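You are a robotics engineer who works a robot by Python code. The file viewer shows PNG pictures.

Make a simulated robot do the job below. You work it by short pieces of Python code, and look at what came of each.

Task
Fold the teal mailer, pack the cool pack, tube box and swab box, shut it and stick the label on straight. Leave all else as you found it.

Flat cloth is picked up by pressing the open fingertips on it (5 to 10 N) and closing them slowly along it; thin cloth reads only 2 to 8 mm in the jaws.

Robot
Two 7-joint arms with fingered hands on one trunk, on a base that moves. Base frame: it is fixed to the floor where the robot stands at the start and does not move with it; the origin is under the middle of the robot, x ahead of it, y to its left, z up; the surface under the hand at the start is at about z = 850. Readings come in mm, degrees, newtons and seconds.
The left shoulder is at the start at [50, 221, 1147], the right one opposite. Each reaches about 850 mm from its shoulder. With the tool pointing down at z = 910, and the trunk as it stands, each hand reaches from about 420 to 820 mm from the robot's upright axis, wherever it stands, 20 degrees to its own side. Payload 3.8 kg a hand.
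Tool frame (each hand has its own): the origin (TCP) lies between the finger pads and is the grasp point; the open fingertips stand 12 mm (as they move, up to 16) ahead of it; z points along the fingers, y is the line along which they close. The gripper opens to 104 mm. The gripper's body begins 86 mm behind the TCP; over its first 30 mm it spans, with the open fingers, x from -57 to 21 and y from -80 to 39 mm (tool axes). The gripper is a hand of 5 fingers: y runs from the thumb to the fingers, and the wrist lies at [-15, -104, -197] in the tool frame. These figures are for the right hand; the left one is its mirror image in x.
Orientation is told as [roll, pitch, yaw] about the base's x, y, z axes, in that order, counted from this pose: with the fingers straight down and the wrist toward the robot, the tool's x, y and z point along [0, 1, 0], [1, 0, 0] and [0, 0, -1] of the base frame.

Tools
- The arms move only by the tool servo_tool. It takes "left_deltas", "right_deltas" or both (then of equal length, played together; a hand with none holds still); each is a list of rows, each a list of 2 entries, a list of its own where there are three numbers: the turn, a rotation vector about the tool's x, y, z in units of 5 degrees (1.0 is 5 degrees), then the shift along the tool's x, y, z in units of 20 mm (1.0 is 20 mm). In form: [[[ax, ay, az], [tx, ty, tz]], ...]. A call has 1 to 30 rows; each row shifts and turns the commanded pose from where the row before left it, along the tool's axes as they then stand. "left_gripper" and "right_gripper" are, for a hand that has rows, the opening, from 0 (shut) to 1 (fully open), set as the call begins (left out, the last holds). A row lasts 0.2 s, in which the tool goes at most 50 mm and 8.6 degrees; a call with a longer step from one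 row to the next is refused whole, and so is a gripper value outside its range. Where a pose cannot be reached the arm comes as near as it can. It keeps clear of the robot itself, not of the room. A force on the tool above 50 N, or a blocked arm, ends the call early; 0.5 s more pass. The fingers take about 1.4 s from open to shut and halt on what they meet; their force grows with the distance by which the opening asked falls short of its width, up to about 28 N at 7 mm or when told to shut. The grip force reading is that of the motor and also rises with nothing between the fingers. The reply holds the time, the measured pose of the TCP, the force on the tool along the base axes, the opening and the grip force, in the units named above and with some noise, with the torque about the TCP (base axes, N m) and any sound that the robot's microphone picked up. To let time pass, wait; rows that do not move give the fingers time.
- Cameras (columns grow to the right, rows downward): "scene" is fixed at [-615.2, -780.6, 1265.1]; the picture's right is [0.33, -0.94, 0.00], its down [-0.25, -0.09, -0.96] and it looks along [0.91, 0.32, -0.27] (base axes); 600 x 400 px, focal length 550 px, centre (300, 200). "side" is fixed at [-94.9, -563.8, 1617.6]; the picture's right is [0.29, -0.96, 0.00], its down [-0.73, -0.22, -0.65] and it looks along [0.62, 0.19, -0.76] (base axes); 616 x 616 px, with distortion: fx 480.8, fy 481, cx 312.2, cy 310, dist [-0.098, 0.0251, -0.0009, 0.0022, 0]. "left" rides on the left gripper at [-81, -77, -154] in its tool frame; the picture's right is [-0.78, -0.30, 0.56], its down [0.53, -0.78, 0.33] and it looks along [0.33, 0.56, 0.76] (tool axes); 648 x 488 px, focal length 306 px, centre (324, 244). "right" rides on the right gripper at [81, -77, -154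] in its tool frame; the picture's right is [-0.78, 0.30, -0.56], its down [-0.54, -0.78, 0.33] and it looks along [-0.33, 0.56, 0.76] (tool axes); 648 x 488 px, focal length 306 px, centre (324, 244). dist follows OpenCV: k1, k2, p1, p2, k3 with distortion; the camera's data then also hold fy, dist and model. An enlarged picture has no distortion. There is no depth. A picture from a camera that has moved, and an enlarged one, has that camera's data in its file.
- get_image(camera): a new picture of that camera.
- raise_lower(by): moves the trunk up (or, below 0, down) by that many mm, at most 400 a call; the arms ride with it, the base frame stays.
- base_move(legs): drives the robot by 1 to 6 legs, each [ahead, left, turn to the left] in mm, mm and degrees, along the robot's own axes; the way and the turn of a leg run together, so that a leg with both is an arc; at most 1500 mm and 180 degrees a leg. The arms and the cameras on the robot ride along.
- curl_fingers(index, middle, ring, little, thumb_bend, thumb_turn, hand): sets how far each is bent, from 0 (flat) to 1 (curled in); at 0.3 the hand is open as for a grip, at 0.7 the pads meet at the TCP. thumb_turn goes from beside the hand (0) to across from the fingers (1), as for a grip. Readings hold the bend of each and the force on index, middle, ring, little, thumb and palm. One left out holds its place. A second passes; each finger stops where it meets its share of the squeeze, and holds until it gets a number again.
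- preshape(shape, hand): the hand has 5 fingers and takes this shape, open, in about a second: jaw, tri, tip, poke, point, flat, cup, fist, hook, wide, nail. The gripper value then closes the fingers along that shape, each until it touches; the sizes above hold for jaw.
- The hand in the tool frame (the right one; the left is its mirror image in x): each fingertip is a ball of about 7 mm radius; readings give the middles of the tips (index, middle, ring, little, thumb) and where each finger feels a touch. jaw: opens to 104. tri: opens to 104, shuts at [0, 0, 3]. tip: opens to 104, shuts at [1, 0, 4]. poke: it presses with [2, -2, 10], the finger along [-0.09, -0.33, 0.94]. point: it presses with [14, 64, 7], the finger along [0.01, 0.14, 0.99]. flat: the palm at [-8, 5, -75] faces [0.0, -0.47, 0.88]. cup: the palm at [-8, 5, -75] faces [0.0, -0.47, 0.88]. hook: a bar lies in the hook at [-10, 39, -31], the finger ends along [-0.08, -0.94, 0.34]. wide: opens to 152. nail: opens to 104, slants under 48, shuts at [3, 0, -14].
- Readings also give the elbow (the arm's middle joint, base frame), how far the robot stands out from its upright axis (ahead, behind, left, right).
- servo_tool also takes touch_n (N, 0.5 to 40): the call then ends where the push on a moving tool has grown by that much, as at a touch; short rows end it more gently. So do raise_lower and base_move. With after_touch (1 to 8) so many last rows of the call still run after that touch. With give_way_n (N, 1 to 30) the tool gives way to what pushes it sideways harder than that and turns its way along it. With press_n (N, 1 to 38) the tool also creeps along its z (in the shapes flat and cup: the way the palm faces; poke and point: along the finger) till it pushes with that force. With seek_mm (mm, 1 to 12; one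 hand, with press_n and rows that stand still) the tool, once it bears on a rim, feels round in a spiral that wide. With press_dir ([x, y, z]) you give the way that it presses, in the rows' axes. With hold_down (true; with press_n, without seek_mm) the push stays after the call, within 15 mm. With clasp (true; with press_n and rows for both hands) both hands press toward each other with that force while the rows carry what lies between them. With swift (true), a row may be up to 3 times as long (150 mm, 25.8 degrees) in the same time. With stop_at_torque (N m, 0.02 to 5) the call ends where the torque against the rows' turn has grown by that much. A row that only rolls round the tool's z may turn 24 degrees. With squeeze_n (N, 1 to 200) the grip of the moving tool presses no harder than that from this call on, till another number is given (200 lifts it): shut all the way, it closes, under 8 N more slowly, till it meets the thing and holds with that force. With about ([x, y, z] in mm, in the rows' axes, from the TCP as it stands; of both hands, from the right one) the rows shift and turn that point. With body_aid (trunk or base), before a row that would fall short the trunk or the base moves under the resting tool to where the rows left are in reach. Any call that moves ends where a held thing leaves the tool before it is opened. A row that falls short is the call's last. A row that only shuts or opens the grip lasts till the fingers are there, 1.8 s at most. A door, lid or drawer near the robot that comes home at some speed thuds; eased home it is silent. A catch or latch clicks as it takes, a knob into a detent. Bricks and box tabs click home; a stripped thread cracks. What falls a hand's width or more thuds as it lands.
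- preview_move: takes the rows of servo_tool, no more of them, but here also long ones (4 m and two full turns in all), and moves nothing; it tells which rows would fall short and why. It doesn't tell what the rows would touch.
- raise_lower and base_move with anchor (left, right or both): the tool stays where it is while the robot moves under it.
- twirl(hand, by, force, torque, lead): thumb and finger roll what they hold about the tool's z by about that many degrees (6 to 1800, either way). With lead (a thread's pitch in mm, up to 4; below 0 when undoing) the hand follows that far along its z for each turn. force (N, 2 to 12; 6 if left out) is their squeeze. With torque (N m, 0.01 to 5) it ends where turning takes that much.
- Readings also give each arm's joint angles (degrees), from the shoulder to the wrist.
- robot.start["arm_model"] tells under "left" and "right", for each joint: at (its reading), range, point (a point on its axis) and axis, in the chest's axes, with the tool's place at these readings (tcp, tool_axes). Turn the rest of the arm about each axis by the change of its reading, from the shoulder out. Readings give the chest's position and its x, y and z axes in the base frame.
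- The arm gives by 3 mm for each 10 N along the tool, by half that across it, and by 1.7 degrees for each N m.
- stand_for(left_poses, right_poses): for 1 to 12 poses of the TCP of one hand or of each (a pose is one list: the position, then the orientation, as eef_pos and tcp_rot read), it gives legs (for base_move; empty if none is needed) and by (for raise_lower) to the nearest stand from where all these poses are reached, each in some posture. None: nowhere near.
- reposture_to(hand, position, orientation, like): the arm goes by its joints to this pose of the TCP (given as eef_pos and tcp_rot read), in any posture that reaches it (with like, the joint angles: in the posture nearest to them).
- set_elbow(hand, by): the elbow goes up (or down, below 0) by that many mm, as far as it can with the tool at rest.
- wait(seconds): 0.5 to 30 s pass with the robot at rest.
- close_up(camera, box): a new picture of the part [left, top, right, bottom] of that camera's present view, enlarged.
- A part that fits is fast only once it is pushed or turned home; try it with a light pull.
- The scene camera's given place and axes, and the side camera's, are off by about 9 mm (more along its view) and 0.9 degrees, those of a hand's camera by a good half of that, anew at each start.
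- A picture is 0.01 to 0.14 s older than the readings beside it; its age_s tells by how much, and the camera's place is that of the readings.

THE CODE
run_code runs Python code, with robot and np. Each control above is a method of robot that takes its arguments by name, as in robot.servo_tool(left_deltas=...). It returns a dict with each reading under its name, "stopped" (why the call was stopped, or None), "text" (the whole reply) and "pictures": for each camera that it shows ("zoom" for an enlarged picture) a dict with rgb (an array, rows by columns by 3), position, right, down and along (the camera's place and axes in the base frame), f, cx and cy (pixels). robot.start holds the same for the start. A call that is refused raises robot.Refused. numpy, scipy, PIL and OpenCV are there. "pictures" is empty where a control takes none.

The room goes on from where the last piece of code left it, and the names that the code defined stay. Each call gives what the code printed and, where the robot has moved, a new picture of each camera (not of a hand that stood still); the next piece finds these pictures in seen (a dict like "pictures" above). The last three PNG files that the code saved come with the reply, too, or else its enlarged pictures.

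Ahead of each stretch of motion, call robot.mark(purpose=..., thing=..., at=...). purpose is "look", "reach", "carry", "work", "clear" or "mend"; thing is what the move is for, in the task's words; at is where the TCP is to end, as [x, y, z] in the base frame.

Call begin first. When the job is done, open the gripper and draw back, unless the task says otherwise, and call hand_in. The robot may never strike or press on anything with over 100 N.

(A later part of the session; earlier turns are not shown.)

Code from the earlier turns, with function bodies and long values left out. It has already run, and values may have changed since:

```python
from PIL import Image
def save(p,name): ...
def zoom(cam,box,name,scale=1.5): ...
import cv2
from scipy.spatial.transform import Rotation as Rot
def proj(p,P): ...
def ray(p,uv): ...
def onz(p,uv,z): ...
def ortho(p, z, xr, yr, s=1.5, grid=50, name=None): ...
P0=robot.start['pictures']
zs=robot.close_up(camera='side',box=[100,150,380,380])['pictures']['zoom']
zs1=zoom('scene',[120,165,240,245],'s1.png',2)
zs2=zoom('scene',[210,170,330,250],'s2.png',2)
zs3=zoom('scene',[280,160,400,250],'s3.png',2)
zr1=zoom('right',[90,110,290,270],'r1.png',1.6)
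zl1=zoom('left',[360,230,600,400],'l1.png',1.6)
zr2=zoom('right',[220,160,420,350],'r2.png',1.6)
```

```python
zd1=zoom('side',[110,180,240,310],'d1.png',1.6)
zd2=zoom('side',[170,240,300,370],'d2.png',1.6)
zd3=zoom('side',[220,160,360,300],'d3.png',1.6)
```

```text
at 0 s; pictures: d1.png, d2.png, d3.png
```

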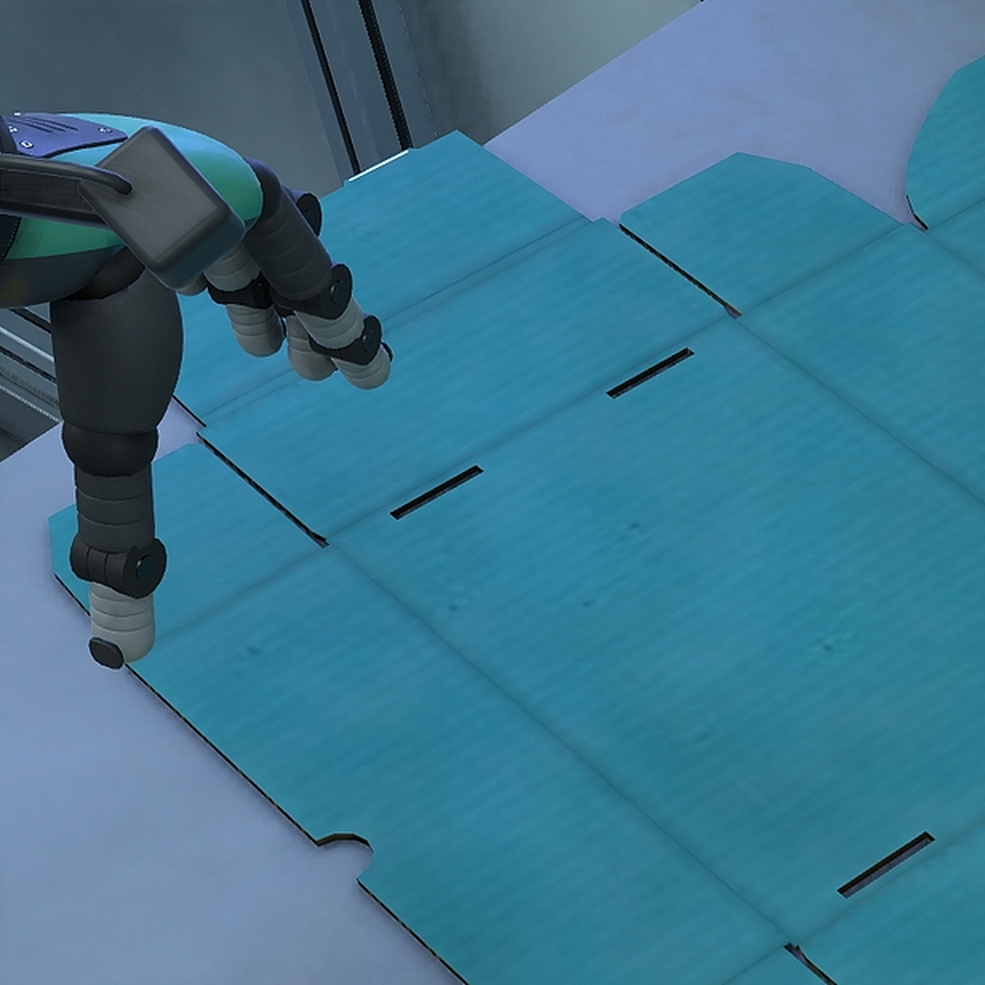

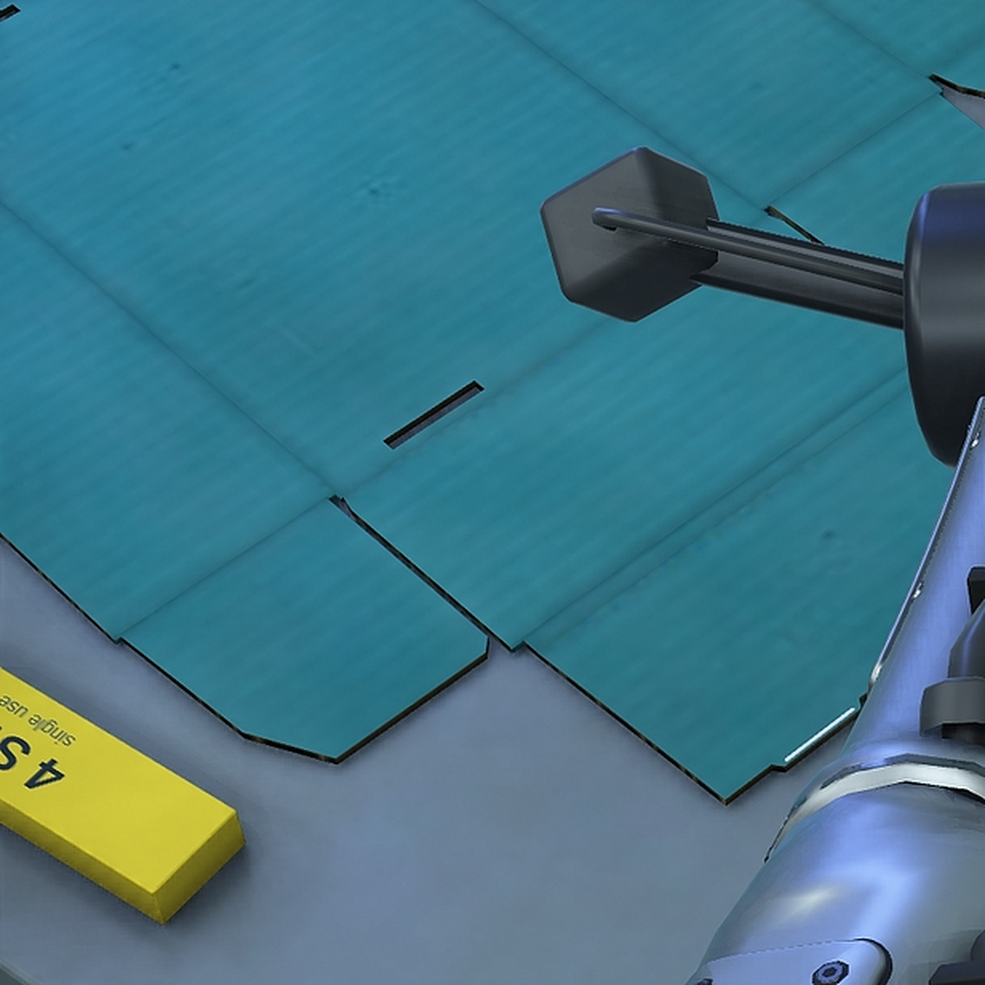

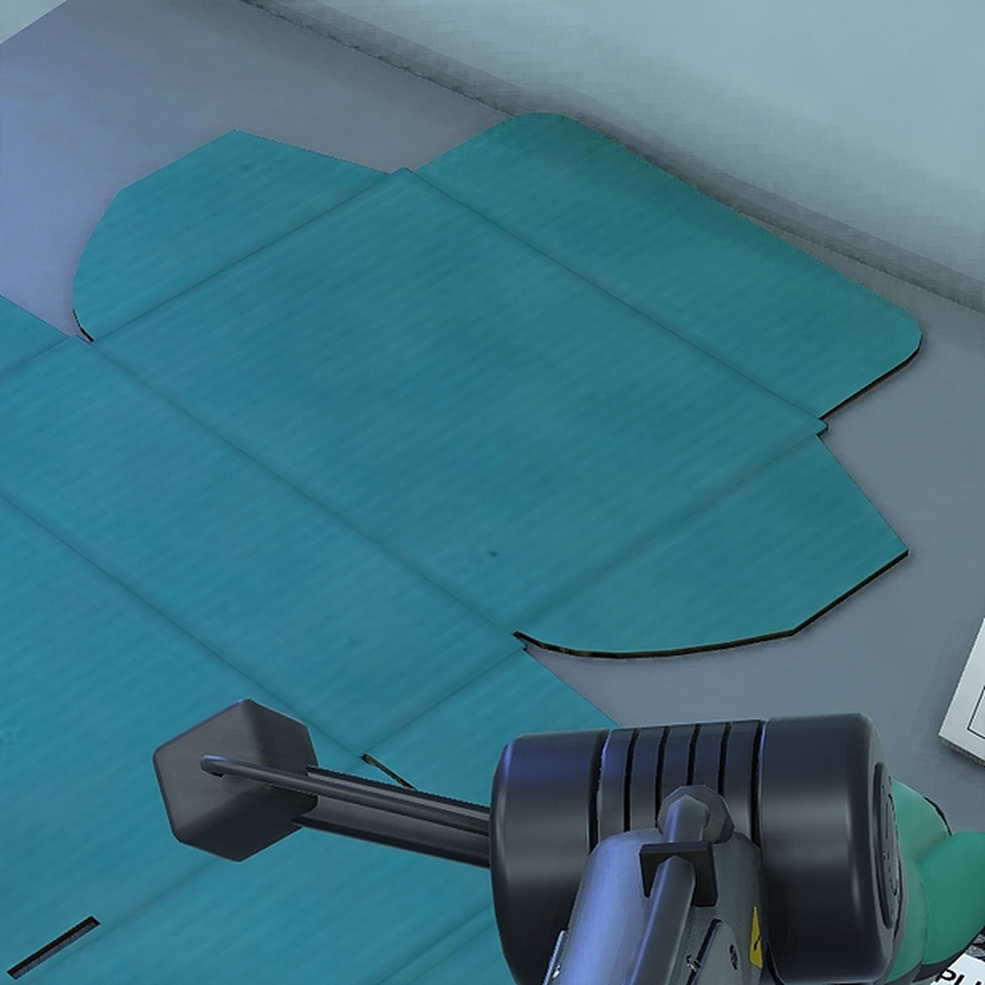

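```python
zl2=zoom('left',[240,100,460,360],'l2.png',1.6)
zl3=zoom('left',[450,0,648,280],'l3.png',1.6)
zr3=zoom('right',[0,0,340,200],'r3.png',2)
```

```text
at 0 s; pictures: l2.png, l3.png, r3.png
```

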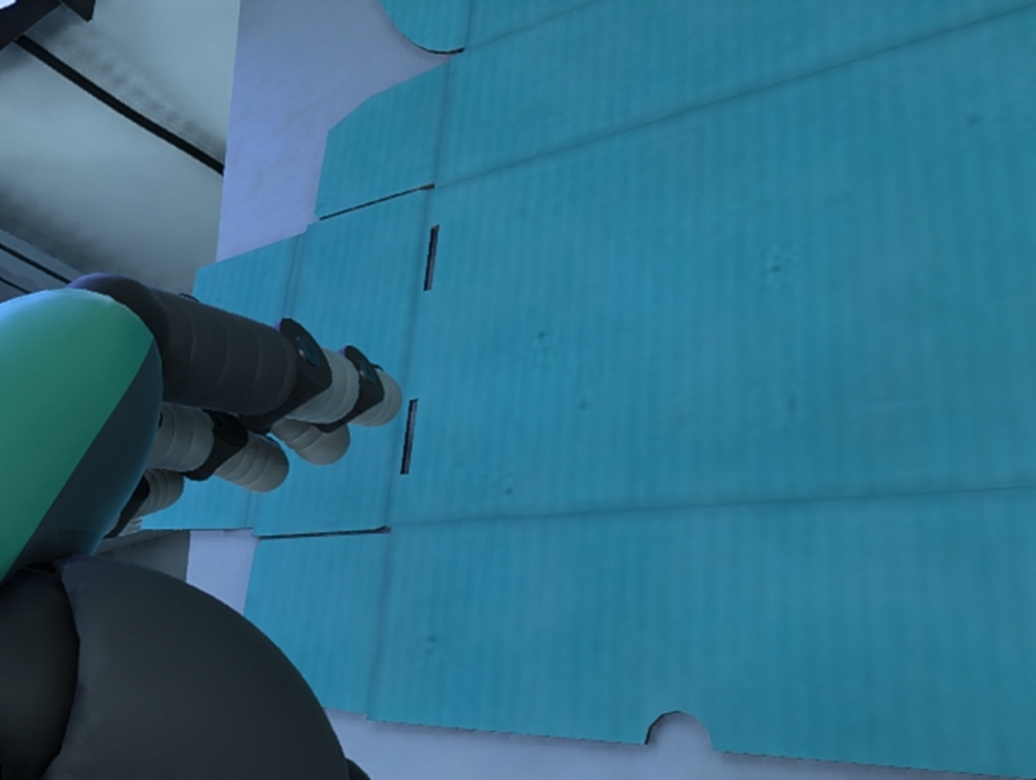

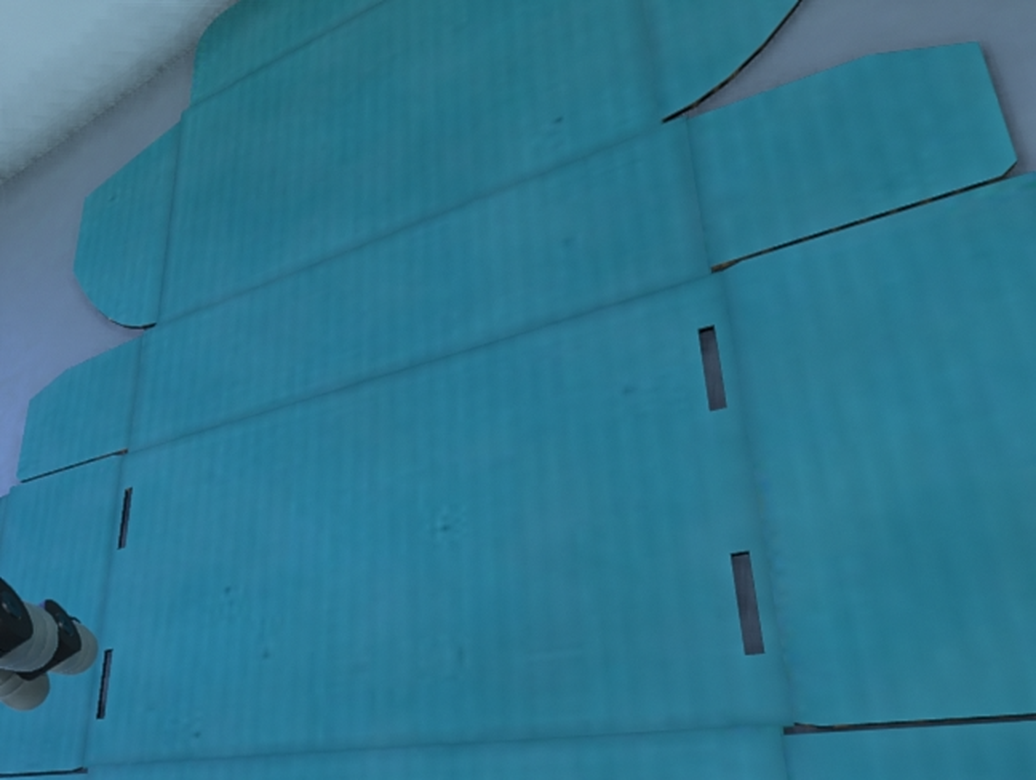

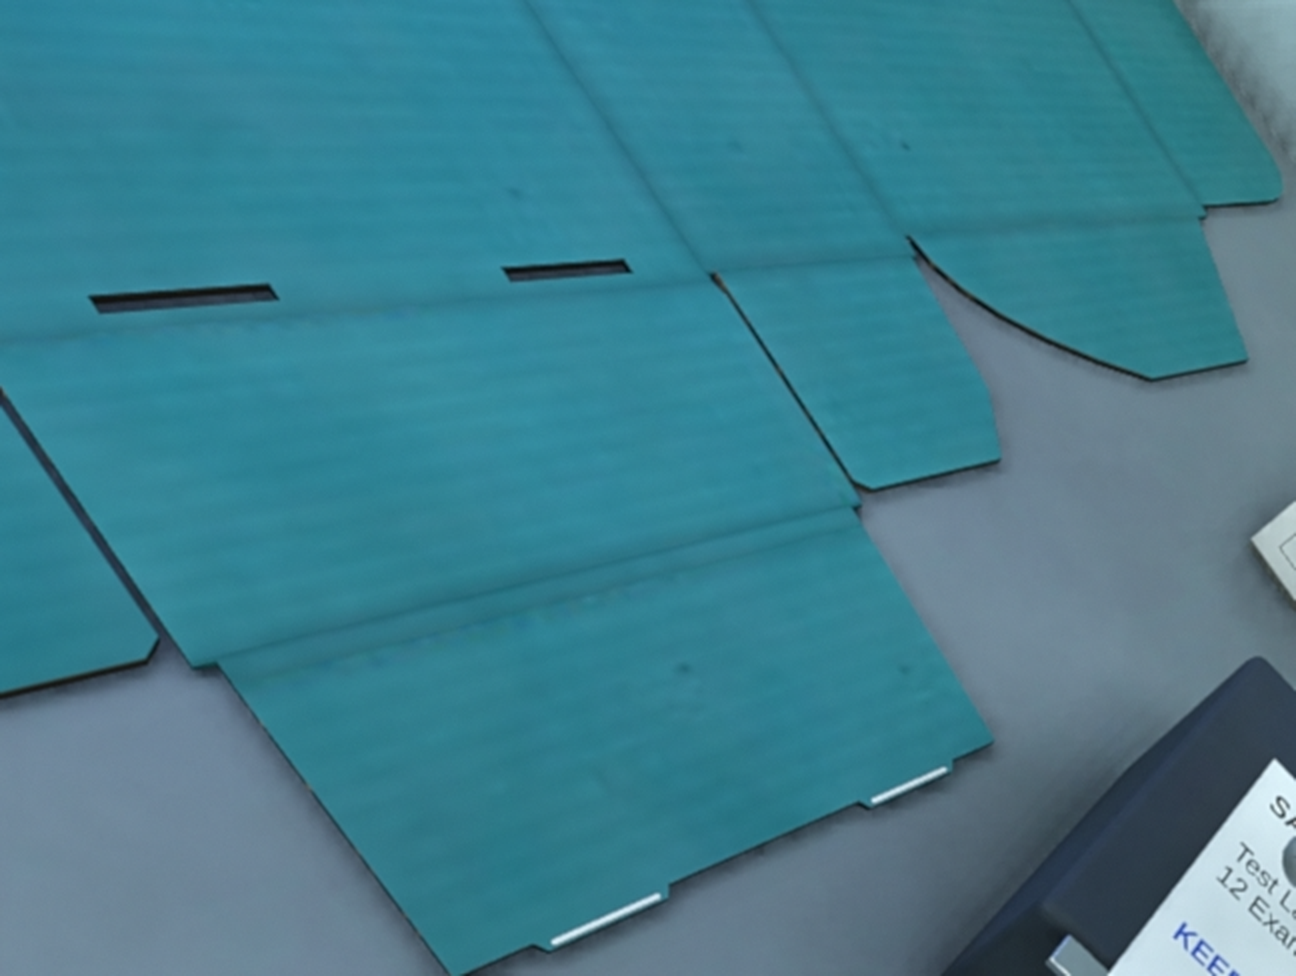

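```python
from scipy.optimize import least_squares
R0=np.array([[0,1,0],[1,0,0],[0,0,-1.]]).T
def rpy2R(r): return Rot.from_euler('xyz',r,degrees=True).as_matrix()@R0
def R2rpy(R): return Rot.from_matrix(R@R0.T).as_euler('xyz',degrees=True)
S0=robot.start
def tipsW(s,h): return np.array(s[h+'_eef_pos'])+np.array(s[h+'_fingertips'])@rpy2R(s[h+'_tcp_rot']).T
OBS=[]
def add(cam,p,sc,d,sig=1.2):
    for k,uv in d.items(): OBS.append((cam,p,k,(np.array(uv,float))/sc,sig/sc*1.5))
add('side',zd1,1.6,dict(sLF_f=(393.5,516),sLF_b=(479.5,468.5),sLB_f=(610,395),sLB_b=(690.5,350),sRF_f=(841,894),sRF_b=(931,835.5),notchL=(317,841.5),notchR=(358,879),liB=(457,130),earLB_c1=(740,152),spot1=(634,526),spot2=(587,603),spot3=(454,608),spot4=(828,649),spot5=(252,651)))
add('side',zd2,1.6,dict(sRF_f=(387.5,445),sRF_b=(480,385),riF=(726,799),earRF_c=(337,759),earRF_d=(487,653),spotRI=(828,535),spot4=(375,190),swFR=(153,895),swBR=(236,811),fwR=(117,640)))
add('side',zd3,1.6,dict(dustR_c1=(907,550),dustR_c2=(792,629),dustL_c1=(236,130),lidR=(827,428),lidL=(404,168),spotLid=(492,553)))
add('scene',zs1,2,dict(sLF_f=(517,377.5),sLF_b=(619,356),sLB_f=(786,324),sLB_b=(882,304),sRF_f=(1008,574),sRF_b=(1118,547.5),notchL=(381,535),notchR=(425,556),liB=(637,195),earRF_c=(911,728),earRF_d=(1101,675),earLB_c1=(963,211),swFR=(682,753),swBR=(790,714),spot4=(1015,452),spot1=(798,387)))
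add('scene',zs2,2,dict(sRF_f=(106,524),sRF_b=(218,498),sRB_f=(390,457),sRB_b=(492,433),riF=(470,709),spotRI=(616,580),spotLid=(756,318),dustL_c1=(478,100),lidL=(680,123)))
add('scene',zs3,2,dict(lab_FL=(274,466),lab_FR=(551,517),lab_BL=(502,360)))
add('left',zl2,1.6,dict(sLF_f=(405,473),sLF_b=(414,400),sLB_f=(428,290),sLB_b=(435,226),notchL=(645,743),notchR=(713,749),spot1=(542,336),spot2=(583,405),spot3=(509,491),spot4=(775,267),spot5=(432,638),earLB_c1=(330,130),liB=(198,268)))
add('left',zl3,1.6,dict(sRF_f=(754.5,654),sRF_b=(740,552),sRB_f=(718,409),sRB_b=(706,327),spotLid=(558,120),spot4=(445,527),earRB_c1=(979,42),earRB_d=(1017,160),dustL_c1=(85,198)))
add('left',zl1,1.6,dict(notchL=(139,533),notchR=(241,542),fwR=(921,602)))
add('right',zr3,2,dict(sRF_f=(94,304.5),sRF_b=(274,292),sRB_f=(506,275),sRB_b=(628,266),spotLid=(905,146),dustR_c1=(1247,359),dustR_c2=(1151,376),earRB_c1=(1000,459),riB=(993,742),spotRI=(684,668),earRF_d=(148,657),lidR=(1204,216)))
add('right',zr1,1.6,dict(riF=(172,714),spotRI=(466,318)))
add('right',zr2,1.6,dict(lab_BL=(577,161),lab_FL=(312,504),lab_FR=(594,754)))
FIX={}
for h in ('left','right'):
    T=tipsW(S0,h)
    for i,n in enumerate(['i','m','r','l','t']): FIX[h[0]+'_'+n]=T[i]
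add('side',zd1,1.6,dict(l_t=(125,634),l_i=(366,365),l_m=(312,356),l_r=(260,333)),4)
add('scene',zs1,2,dict(l_t=(266,40)),5)
add('scene',zs3,2,dict(r_t=(256,311),r_i=(393,200),r_m=(460,208),r_r=(526,198),r_l=(590,128)),5)
add('left',zl2,1.6,dict(l_i=(376,399),l_m=(323,438),l_r=(263,466)),4)
add('right',zr2,1.6,dict(r_i=(618,274),r_m=(690,325),r_r=(775,365)),5)
cams=['side','scene','left','right']
def corr(p,c):
    # c: 3 translation (camera axes), 3 rotvec deg (camera axes)
    A=np.stack([p['right'],p['down'],p['along']],1).astype(float)
    U,_,Vt=np.linalg.svd(A); A=U@Vt
    q=dict(p); q['position']=np.asarray(p['position'])+A@c[:3]
    B=A@Rot.from_rotvec(np.radians(c[3:6])).as_matrix()
    q['right'],q['down'],q['along']=B[:,0],B[:,1],B[:,2]; return q
def solveBA(OBS,FIX,x0c=None,extra=None):
    names=sorted({o[2] for o in OBS if o[2] not in FIX})
    names=[n for n in names if len({(o[0],tuple(np.round(o[1]['position']))) for o in OBS if o[2]==n})>=2]
    X0=[]
    for n in names:
        o=[o for o in OBS if o[2]==n][0]; X0.append(onz(o[1],o[3],855))
    def res(x):
        C={c:x[6*i:6*i+6] for i,c in enumerate(cams)}; X=dict(zip(names,x[24:].reshape(-1,3))); X.update(FIX)
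        out=[]; cache={}
        for cam,p,k,uv,s in OBS:
            if k not in X: continue
            if id(p) not in cache: cache[id(p)]=corr(p,C[cam])
            out+=list((proj(cache[id(p)],X[k])[0]-uv)/s)
        for c in cams:
            f=1 if c in('side','scene') else 0.55
            out+=list(C[c][:3]/(np.array([5,5,9])*f))+list(C[c][3:]/(0.55*f))
        zs=[X[n][2] for n in names if n[:2] in('sL','sR') or n in('spot1','spot2','spot3','spot4')]
        out+=list((np.array(zs)-np.mean(zs))/0.3)
        if extra: out+=extra(X)
        return np.array(out)
    s=least_squares(res,np.r_[np.zeros(24),np.ravel(X0)],loss='soft_l1')
    return {c:s.x[6*i:6*i+6] for i,c in enumerate(cams)},dict(zip(names,s.x[24:].reshape(-1,3))),s
CC,X,s=solveBA(OBS,FIX)
np.set_printoptions(precision=1,suppress=True,linewidth=150)
print(np.sqrt(np.mean(s.fun**2)))
for c in cams: print(c,np.round(CC[c],2).tolist())
for n in X: print(n,X[n])
for cam,p,k,uv,sg in OBS:
    if k in FIX: print(cam,k,proj(corr(p,CC[cam]),FIX[k])[0]-uv)
```

```text
0.39463353094850884
side [0.04, -1.65, -7.25, 0.35, -0.07, 0.26]
scene [-2.55, 6.17, -9.29, 0.26, -0.1, -0.31]
left [3.75, -6.73, 4.38, 0.1, 0.05, 0.05]
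right [-3.72, -1.34, 2.25, -0.07, -0.18, 0.27]
dustL_c1 [968.9 -66.5 853.1]
dustR_c1 [ 794.1 -387.7  853. ]
dustR_c2 [ 742.3 -359.7  853.5]
earLB_c1 [845.5  18.4 853.8]
earRB_c1 [ 655.3 -334.   853.3]
earRF_c [ 407.  -201.9  854.3]
earRF_d [ 452.4 -226.6  855.3]
fwR [ 427.9 -125.5  853.5]
lab_BL [ 548.7 -434.   927.3]
lab_FL [ 437.8 -410.   926.8]
lab_FR [ 421.9 -484.1  926.7]
liB [829.4 124.9 853.4]
lidL [ 962.6 -140.3  853.3]
lidR [ 853.6 -342.8  852. ]
notchL [491.3  -7.1 854. ]
notchR [480.8 -26.7 853.8]
riF [ 424.1 -307.   854.2]
sLB_b [735.9 -13.8 854.1]
sLB_f [706.3   1.4 854.1]
sLF_b [659.2  26.8 854.1]
sLF_f [630.1  42.1 854. ]
sRB_b [ 622.4 -224.9  854. ]
sRB_f [ 593.  -209.1  854. ]
sRF_b [ 546.1 -184.2  854.1]
sRF_f [ 516.6 -168.3  854.1]
spot1 [647.9 -35.9 854.1]
spot2 [609.8 -38.  854.1]
spot3 [595.7   2.3 854. ]
spot4 [ 613.3 -120.8  854. ]
spot5 [559.8  54.4 853.7]
spotLid [ 749.8 -248.8  854.2]
spotRI [ 519.9 -302.2  854.2]
swBR [ 376.  -189.4  866.1]
swFR [ 345.5 -180.5  866. ]
side l_t [0.7 0.2]
side l_i [1.1 0.1]
side l_m [ 1.  -0.5]
side l_r [ 0.4 -1.1]
scene l_t [0.2 1.4]
scene r_t [-1.8  2.8]
scene r_i [-0.5  1.2]
scene r_m [-0.2  1.4]
scene r_r [-0.1  1.2]
scene r_l [-2.9 -0.3]
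left l_i [-0.7 -0.8]
left l_m [-1.2 -0.2]
left l_r [-1.6 -1.1]
right r_i [ 1.7 -0.1]
right r_m [1.  0.4]
right r_r [-0.3  1.8]
at 0 s; pictures: none, as the robot has not moved
```

```python
def cal(p,cam): return corr(p,CC[cam])
sl=np.array([X[k] for k in X if k[:2] in('sL','sR')]); O=sl.mean(0); print(O)
def frame(o,yaw):
    T=np.eye(4); T[:3,:3]=Rot.from_euler('z',yaw,degrees=True).as_matrix(); T[:2,3]=o[:2]; return T
BF=frame(O,-28.1)
def toW(P,F=None):
    F=BF if F is None else F
    return np.asarray(P,float)@F[:3,:3].T+F[:3,3]
def toB(P,F=None):
    F=BF if F is None else F
    return (np.asarray(P,float)-F[:3,3])@F[:3,:3]
for n in X: print(n,toB(X[n]))
def orthoF(p,z,xr,yr,s=1.5,grid=50,name=None,F=None):
    F=BF if F is None else F
    q=dict(p); q['position']=toB(p['position'],F)
    for k in('right','down','along'): q[k]=np.asarray(p[k])@F[:3,:3]
    return ortho(q,z,xr,yr,s,grid,name)
orthoF(cal(zs,'side'),854,(-260,420),(-330,330),1.8,name='o1.png')
orthoF(cal(P0['side'],'side'),851,(-450,550),(-850,350),1.0,name='o2.png',grid=100)
orthoF(cal(zr3,'right'),854,(-120,400),(-320,-60),2.5,name='o3.png',grid=20);
```

```text
[626.2 -91.2 854.1]
dustL_c1 [290.7 183.2 853.1]
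dustR_c1 [ 287.8 -182.5  853. ]
dustR_c2 [ 228.9 -182.2  853.5]
earLB_c1 [141.9 200.  853.8]
earRB_c1 [ 140.  -200.4  853.3]
earRF_c [-141.2 -200.9  854.3]
earRF_d [ -89.6 -201.2  855.3]
fwR [-158.8 -123.6  853.5]
lab_BL [  93.1 -338.8  927.3]
lab_FL [ -16.  -369.9  926.8]
lab_FR [   4.8 -442.8  926.7]
liB [ 77.5 286.4 853.4]
lidL [319.9 115.2 853.3]
lidR [ 319.1 -114.8  852. ]
notchL [-158.7   10.7  854. ]
notchR [-158.6  -11.6  853.8]
riF [ -76.6 -285.5  854.2]
sLB_b [ 60.3 120.  854.1]
sLB_f [ 27.  119.5 854.1]
sLF_b [-26.5 119.7 854.1]
sLF_f [-59.4 119.5 854. ]
sRB_b [  59.6 -119.7  854. ]
sRB_f [  26.2 -119.7  854. ]
sRF_b [ -26.8 -119.7  854.1]
sRF_f [ -60.4 -119.6  854.1]
spot1 [ -6.9  59.  854.1]
spot2 [-39.5  39.3 854.1]
spot3 [-70.9  68.2 854. ]
spot4 [  2.5 -32.1 854. ]
spot5 [-127.2   97.3  853.7]
spotLid [183.2 -80.8 854.2]
spotRI [   5.7 -236.2  854.2]
swBR [-174.5 -204.4  866.1]
swFR [-205.6 -211.   866. ]
at 0 s; pictures: o1.png, o2.png, o3.png
```

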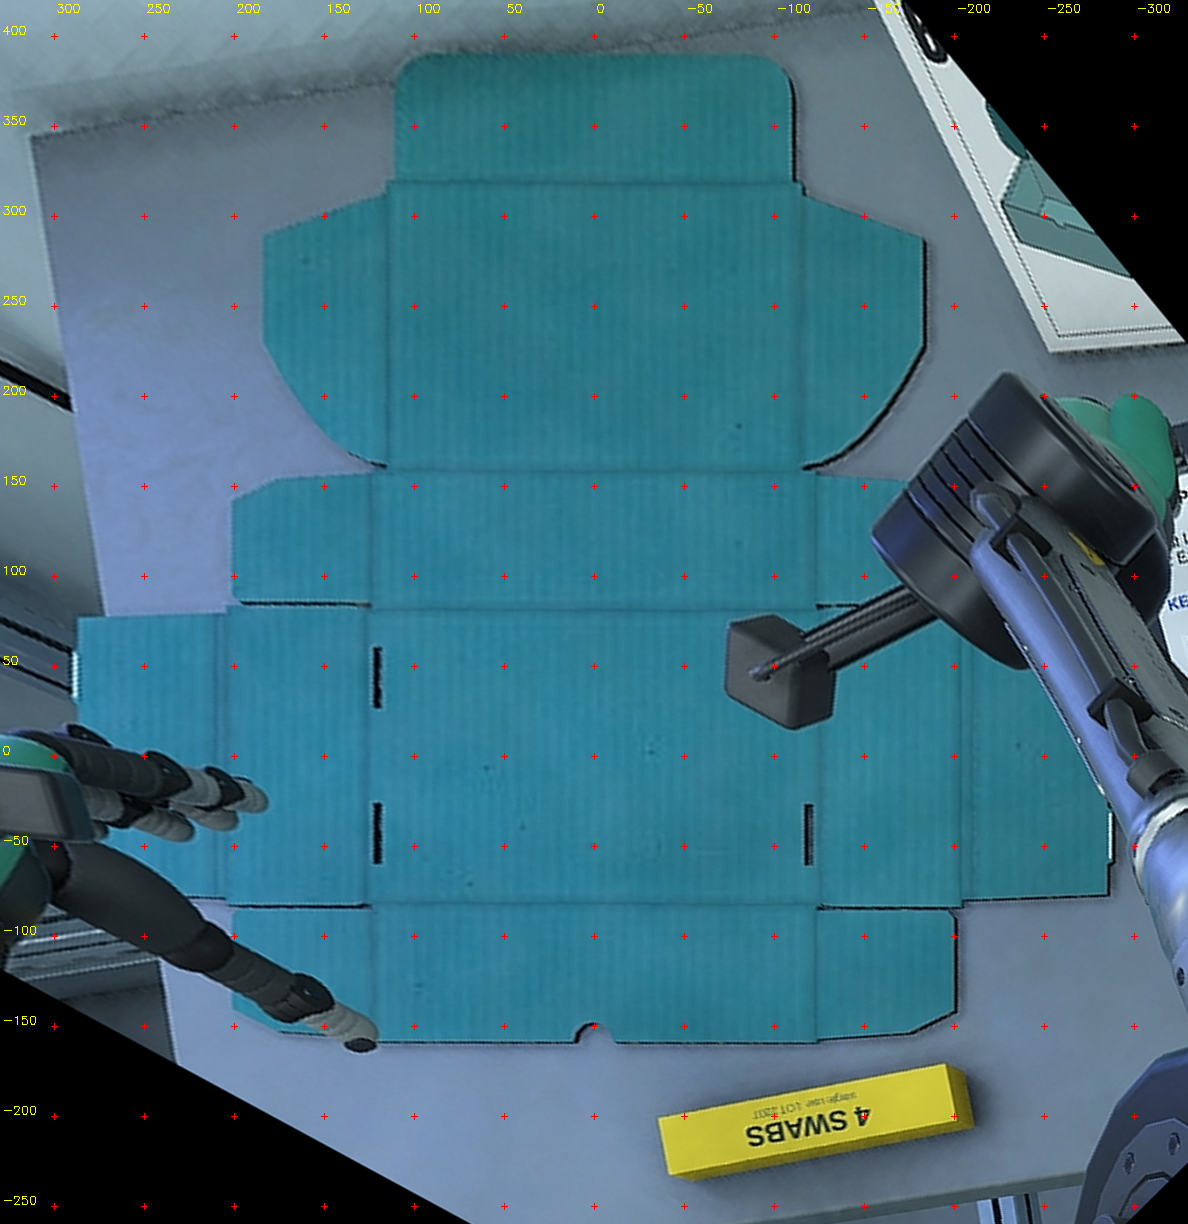

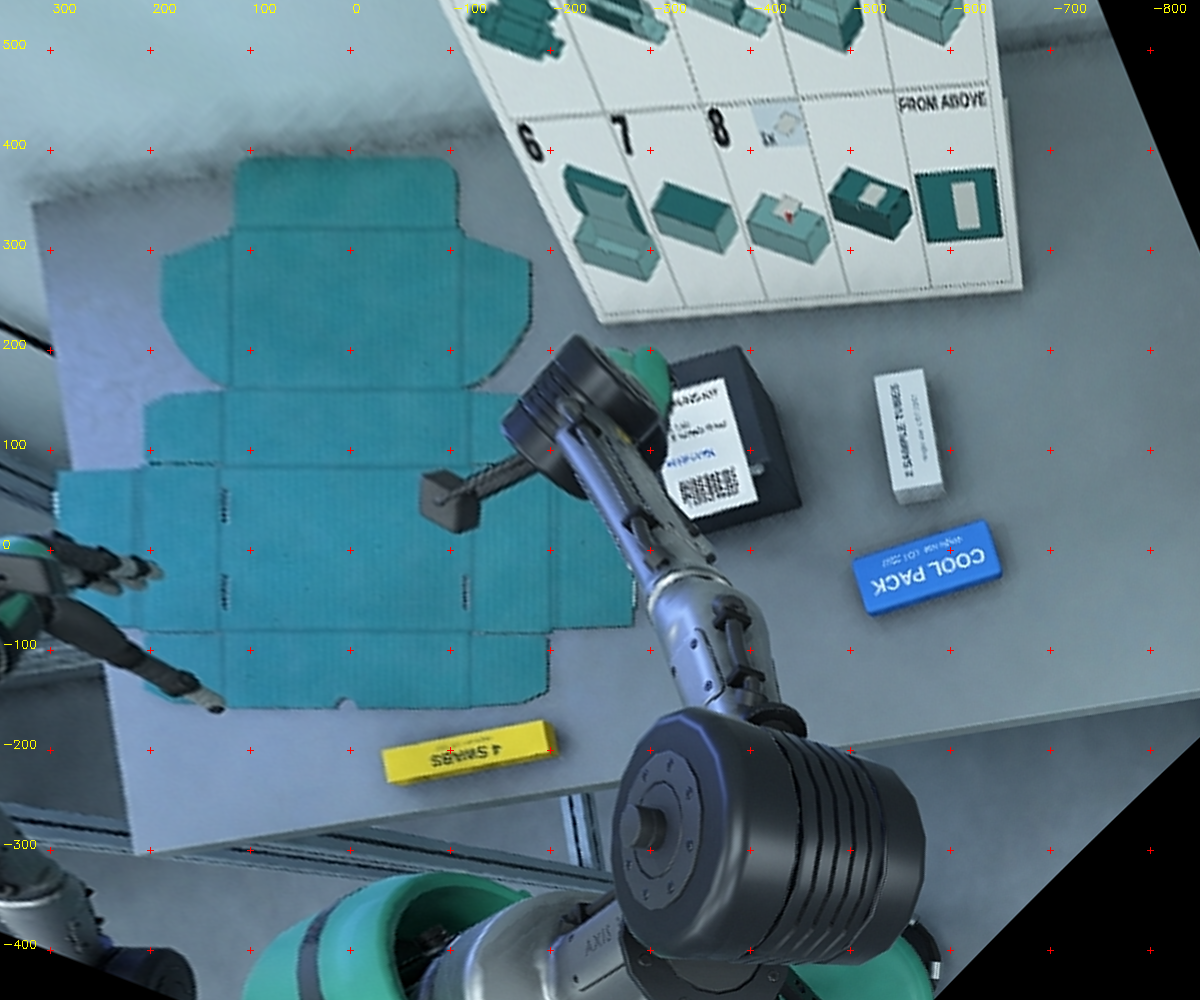

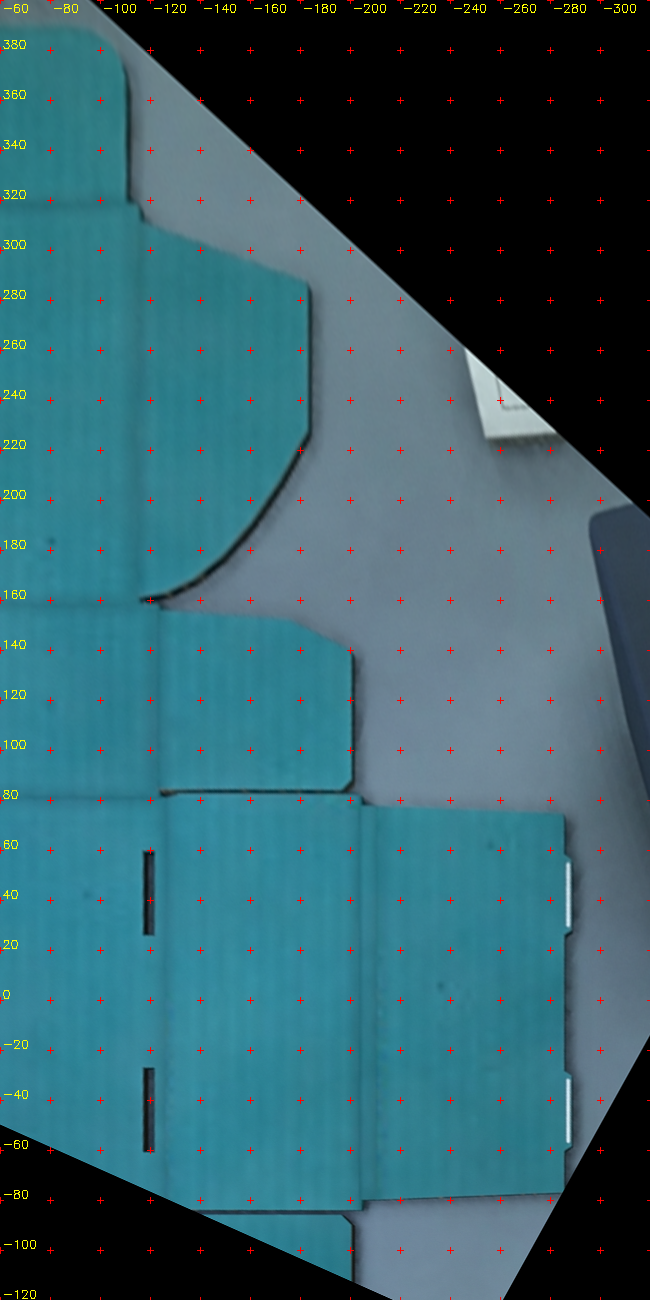

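```python
zn1=zoom('left',[300,370,400,460],'n1.png',1.3)
zn2=zoom('scene',[270,90,370,210],'n2.png',2)
zn3=zoom('scene',[0,180,330,400],'n3.png',2)
```

```text
at 0 s; pictures: n1.png, n2.png, n3.png
```

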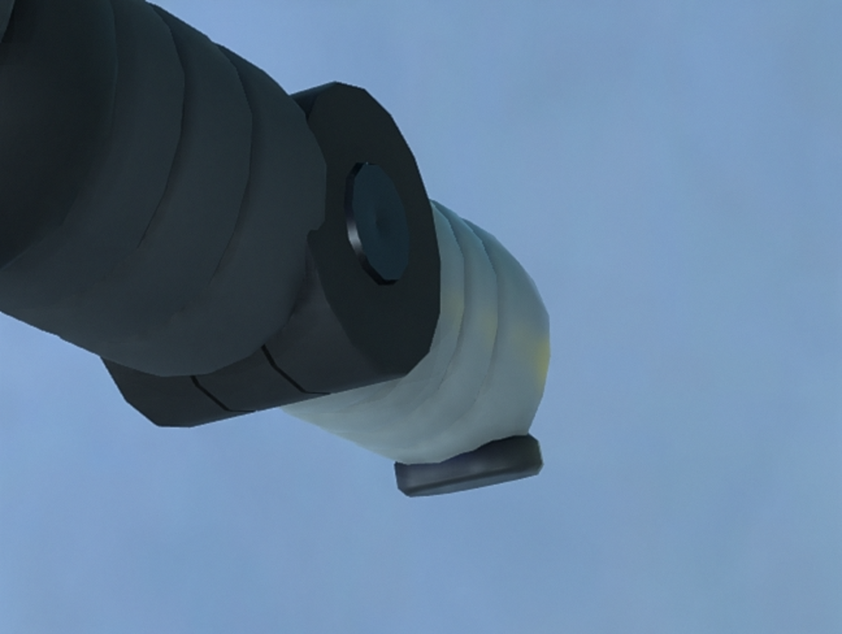

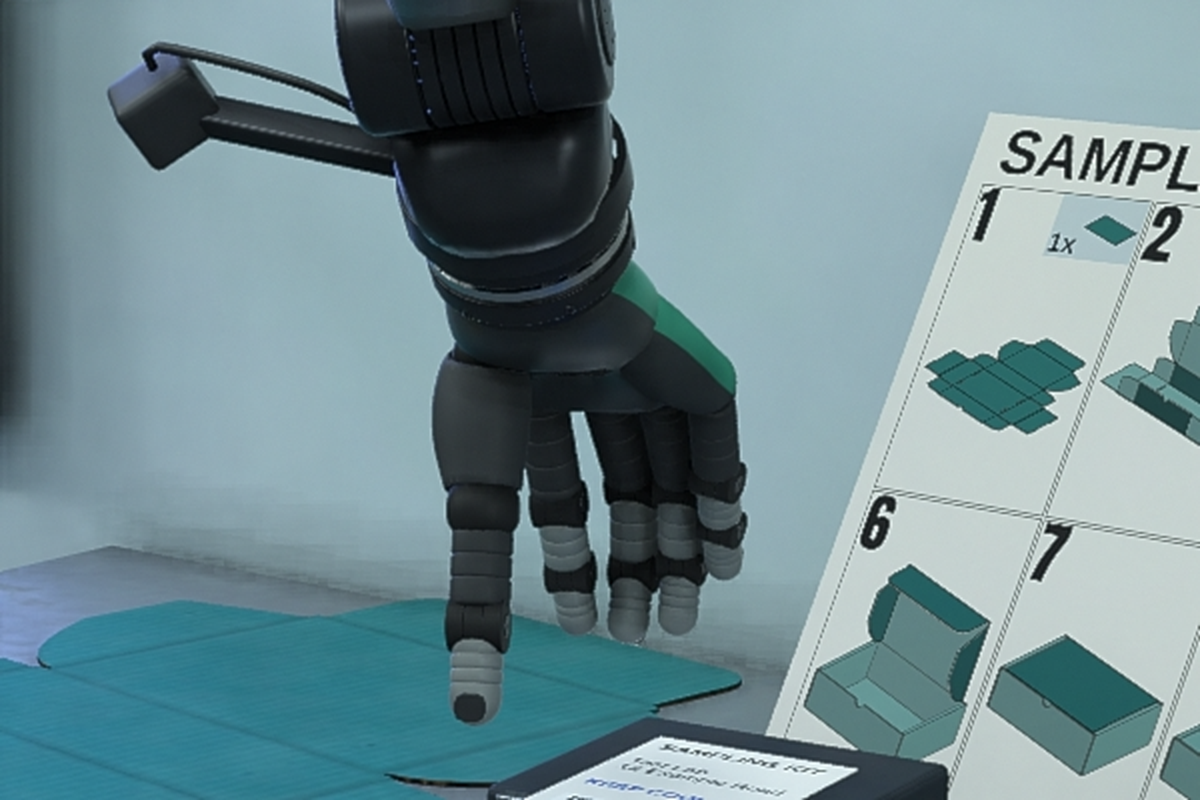

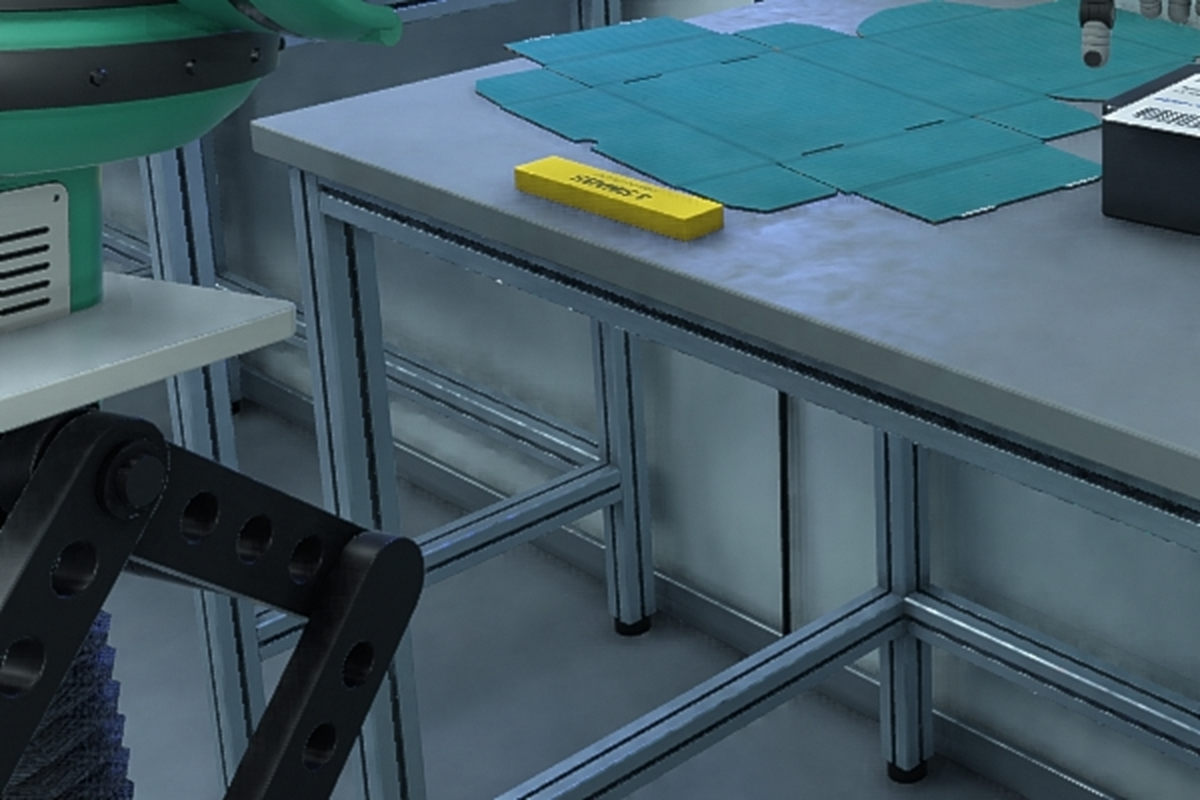

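```python
c3=cal(zn3,'scene')
for n,uv in dict(rearL=(632,632),rearM=(908,778)).items():
    print(n,toB(onz(c3,np.array(uv)/2,0)))
# rail height at rear mid leg
pm=onz(c3,np.array((908,778))/2,0)
for z in (200,250,300,350): print(z,proj(c3,[pm[0],pm[1],z])*2, toB(onz(c3,np.array((560,785))/2,z)))
def tri(obs):
    A=np.zeros((3,3)); b=np.zeros(3)
    for p,uv in obs:
        d=ray(p,uv); M=np.eye(3)-np.outer(d,d); A+=M; b+=M@np.asarray(p['position'])
    P=np.linalg.solve(A,b)
    return P,[float(np.linalg.norm(proj(p,P)[0]-uv)) for p,uv in obs]
zb=zoom('side',[0,380,320,616],'b1.png',1.8)
# arm model
AM=S0['arm_model']
def fk(h,q):
    m=AM[h]; R=np.eye(3); t=np.zeros(3); pts=[]; axs=[]
    for i in range(7):
        p=R@np.array(m['point'][i])+t; a=R@np.array(m['axis'][i]); a/=np.linalg.norm(a)
        pts.append(p); axs.append(a)
        Ri=Rot.from_rotvec(a*np.radians(q[i]-m['at'][i])).as_matrix()
        R=Ri@R; t=Ri@(t-p)+p
    return R@np.array(m['tcp'])+t, R@np.array(m['tool_axes']).T, np.array(pts), np.array(axs)
for h in('left','right'):
    p,R,pts,_=fk(h,S0[h+'_joint angles']); C=np.array(S0['chest axes']).T
    print(C@p+S0['chest position'],S0[h+'_eef_pos'],C@pts[3]+S0['chest position'],S0[h+'_elbow'])
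    for q4 in (2,10,20,30,60): 
        q=list(S0[h+'_joint angles']); q[3]=q4; pts=fk(h,q)[2]; print(q4,np.linalg.norm(pts[5]-pts[1]),end='; ')
print()
for x in (800,850,900,950,1000):
    print(x,robot.stand_for(left_poses=[[x,200,870,0,0,0]]))
```

```text
rearL [237.1 720.8   0. ]
rearM [306.8 274.8   0. ]
200 [[904.2 606.9]] [-97.9 235.6 200. ]
250 [[903.2 562.7]] [-130.   168.1  250. ]
300 [[902.2 518. ]] [-162.1  100.5  300. ]
350 [[901.2 472.6]] [-194.2   33.   350. ]
[495.9 -20.  992.4] [497.8, -20.5, 993.2] [280.5 208.7 965.4] [282.7, 209.6, 965.3]
2 620.8995220319338; 10 622.7688773211512; 20 620.8533494751723; 30 614.2285687447447; 60 566.7868818252381; [ 418.7 -431.4  987.2] [419.4, -432.2, 987.4] [   8.8 -464.1 1305.4] [9.7, -464.8, 1304.2]
2 620.7453990272428; 10 622.61197959787; 20 620.6941126911412; 30 614.068264668336; 60 566.6310692508272; 
800 {'stopped': None, 'text': 'legs: [[150.0, 0.0, 0.0]]\nby: 0.0', 'legs': [[150.0, 0.0, 0.0]], 'by': 0.0, 'pictures': {}}
850 {'stopped': None, 'text': 'legs: [[150.0, 0.0, 0.0], [0.0, 0.0, -15.0]]\nby: 0.0', 'legs': [[150.0, 0.0, 0.0], [0.0, 0.0, -15.0]], 'by': 0.0, 'pictures': {}}
900 {'stopped': None, 'text': 'legs: [[150.0, 0.0, 0.0], [0.0, 0.0, -15.0]]\nby: -100.0', 'legs': [[150.0, 0.0, 0.0], [0.0, 0.0, -15.0]], 'by': -100.0, 'pictures': {}}
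950 {'stopped': None, 'text': 'legs: [[150.0, 150.0, 0.0], [0.0, 0.0, -30.0]]\nby: -200.0', 'legs': [[150.0, 150.0, 0.0], [0.0, 0.0, -30.0]], 'by': -200.0, 'pictures': {}}
1000 {'stopped': None, 'text': 'legs: [[150.0, 75.0, 0.0], [0.0, 0.0, -60.0]]\nby: -100.0', 'legs': [[150.0, 75.0, 0.0], [0.0, 0.0, -60.0]], 'by': -100.0, 'pictures': {}}
at 0 s; pictures: scene, side, b1.png
```

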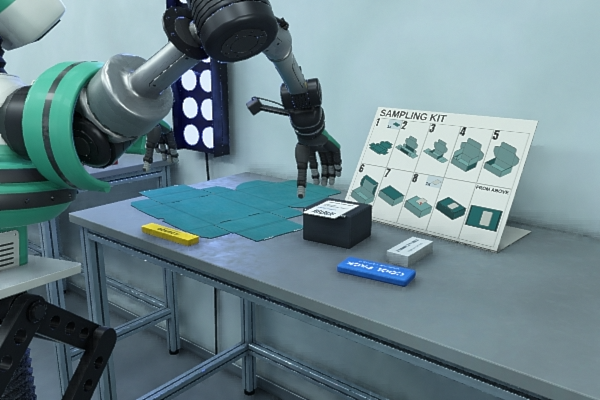

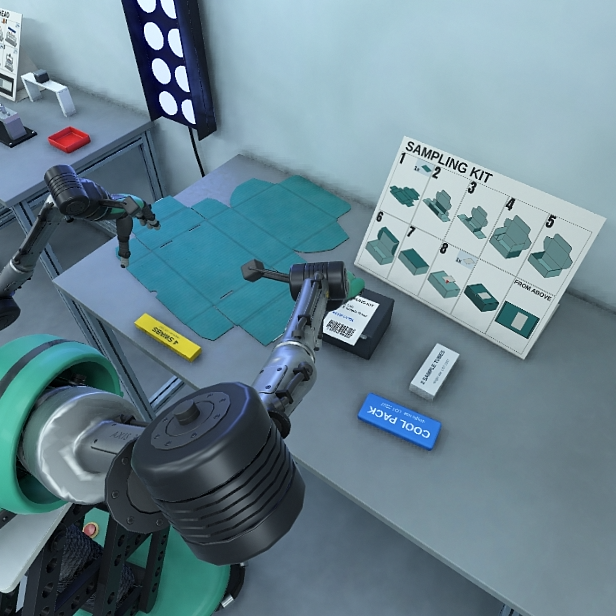

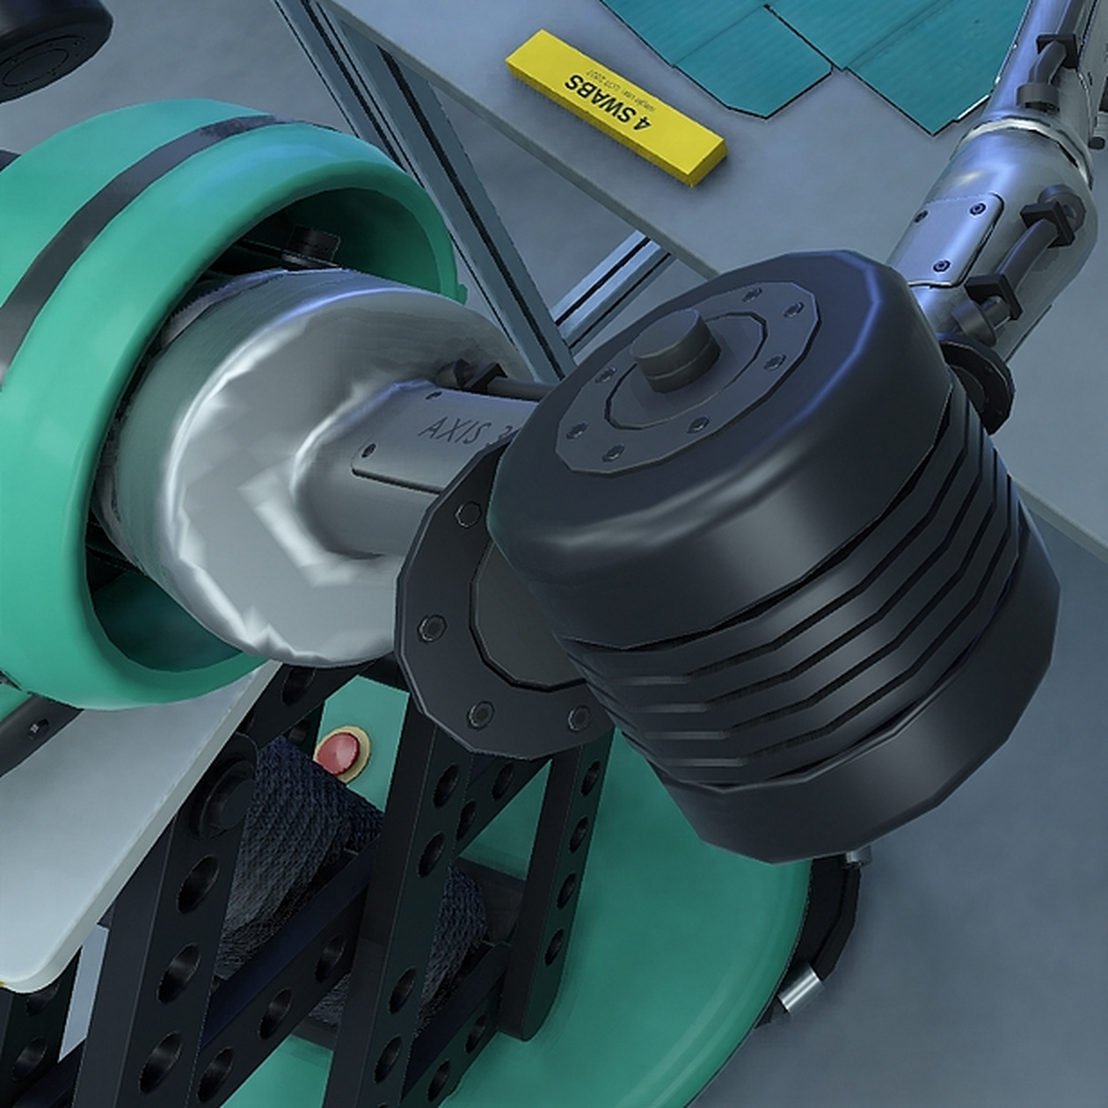

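```python
c0=cal(P0['scene'],'scene')
for uv in ((81,265),(113,335)):
    d=ray(c0,uv); o=c0['position']
    print([ (o+d*(y-o[1])/d[1]) for y in (-150,-100)])
ST=dict(S0)
def upd(r):
    global ST,LAST
    LAST=r
    for k,v in r.items():
        if k not in('pictures','text'): ST[k]=v
    if r.get('stopped'): print('STOPPED:',r['stopped'])
    return r
def base_to(xy,head,**kw):
    x,y,h=ST['robot x, y, heading']; th=np.radians(head-h)
    d=Rot.from_euler('z',-h,degrees=True).apply([xy[0]-x,xy[1]-y,0])
    v=Rot.from_euler('z',-th/2).apply(d)*((th/2)/np.sin(th/2) if abs(th)>1e-6 else 1)
    return upd(robot.base_move(legs=[[float(v[0]),float(v[1]),float(head-h)]],**kw))
tg=toW([-570,-15,0]); print(tg)
robot.mark(purpose='reach',thing='teal mailer',at=toW([-75,-35,993]).tolist())
r=base_to(tg[:2],-28.1); print(r['text'])
```

```text
[array([  58.1, -150. ,  913.7]), array([ 112.2, -100. ,  886.2])]
[array([ 119.6, -150. ,  751.7]), array([ 178.6, -100. ,  711.4])]
[116.3 164.    0. ]
time: 2.2
left_eef_pos: [546.3, -86.2, 992.3]
left_tcp_rot: [0.0, 0.1, -28.3]
left_ft_force: [-0.7, 0.1, 0.3]
left_moment: [0.0, -0.02, -0.03]
left_grip_width: 103.6
left_gripper_force: 0.1
left_shape: jaw
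left_bend: [0.3, 0.3, 0.3, 0.3, 0.3, 0.97]
left_finger forces: [0.0, 0.1, 0.0, 0.0, 0.0, 0.0]
left_fingertips: [[-6.6, 58.2, 2.5], [11.6, 59.3, 3.9], [28.2, 60.7, 0.1], [42.6, 57.0, -19.1], [-0.4, -59.2, 2.0]]
left_joint angles: [55.5, 1.3, -41.4, 108.3, 8.6, -115.1, 44.5]
left_elbow: [466.0, 219.0, 962.6]
right_eef_pos: [281.8, -411.3, 986.8]
right_tcp_rot: [0.0, 0.1, -28.4]
right_ft_force: [-0.1, 0.1, -0.1]
right_moment: [-0.02, 0.0, 0.01]
right_grip_width: 103.5
right_gripper_force: 0.0
right_shape: jaw
right_bend: [0.3, 0.3, 0.3, 0.3, 0.3, 0.97]
right_finger forces: [0.0, 0.0, 0.0, 0.0, 0.0, 0.1]
right_fingertips: [[6.0, 58.4, 2.9], [-11.1, 59.0, 3.7], [-27.8, 58.9, -0.3], [-42.4, 57.4, -19.8], [0.2, -59.3, 2.1]]
right_joint angles: [31.2, 127.0, -36.5, 122.8, 106.0, -29.9, 15.3]
right_elbow: [-94.8, -248.1, 1306.0]
trunk travel left (down, up): [-225.0, 231.0]
robot x, y, heading: [116.2, 169.1, -28.2]
stands out: [573.0, 377.0, 357.0, 533.0]
chest position: [127.7, 163.7, 1152.9]
chest axes: [[0.871, -0.4705, -0.1414], [0.4752, 0.8799, -0.0006], [0.1247, -0.0667, 0.99]]
at 2 s; pictures: scene, right, left, side
```

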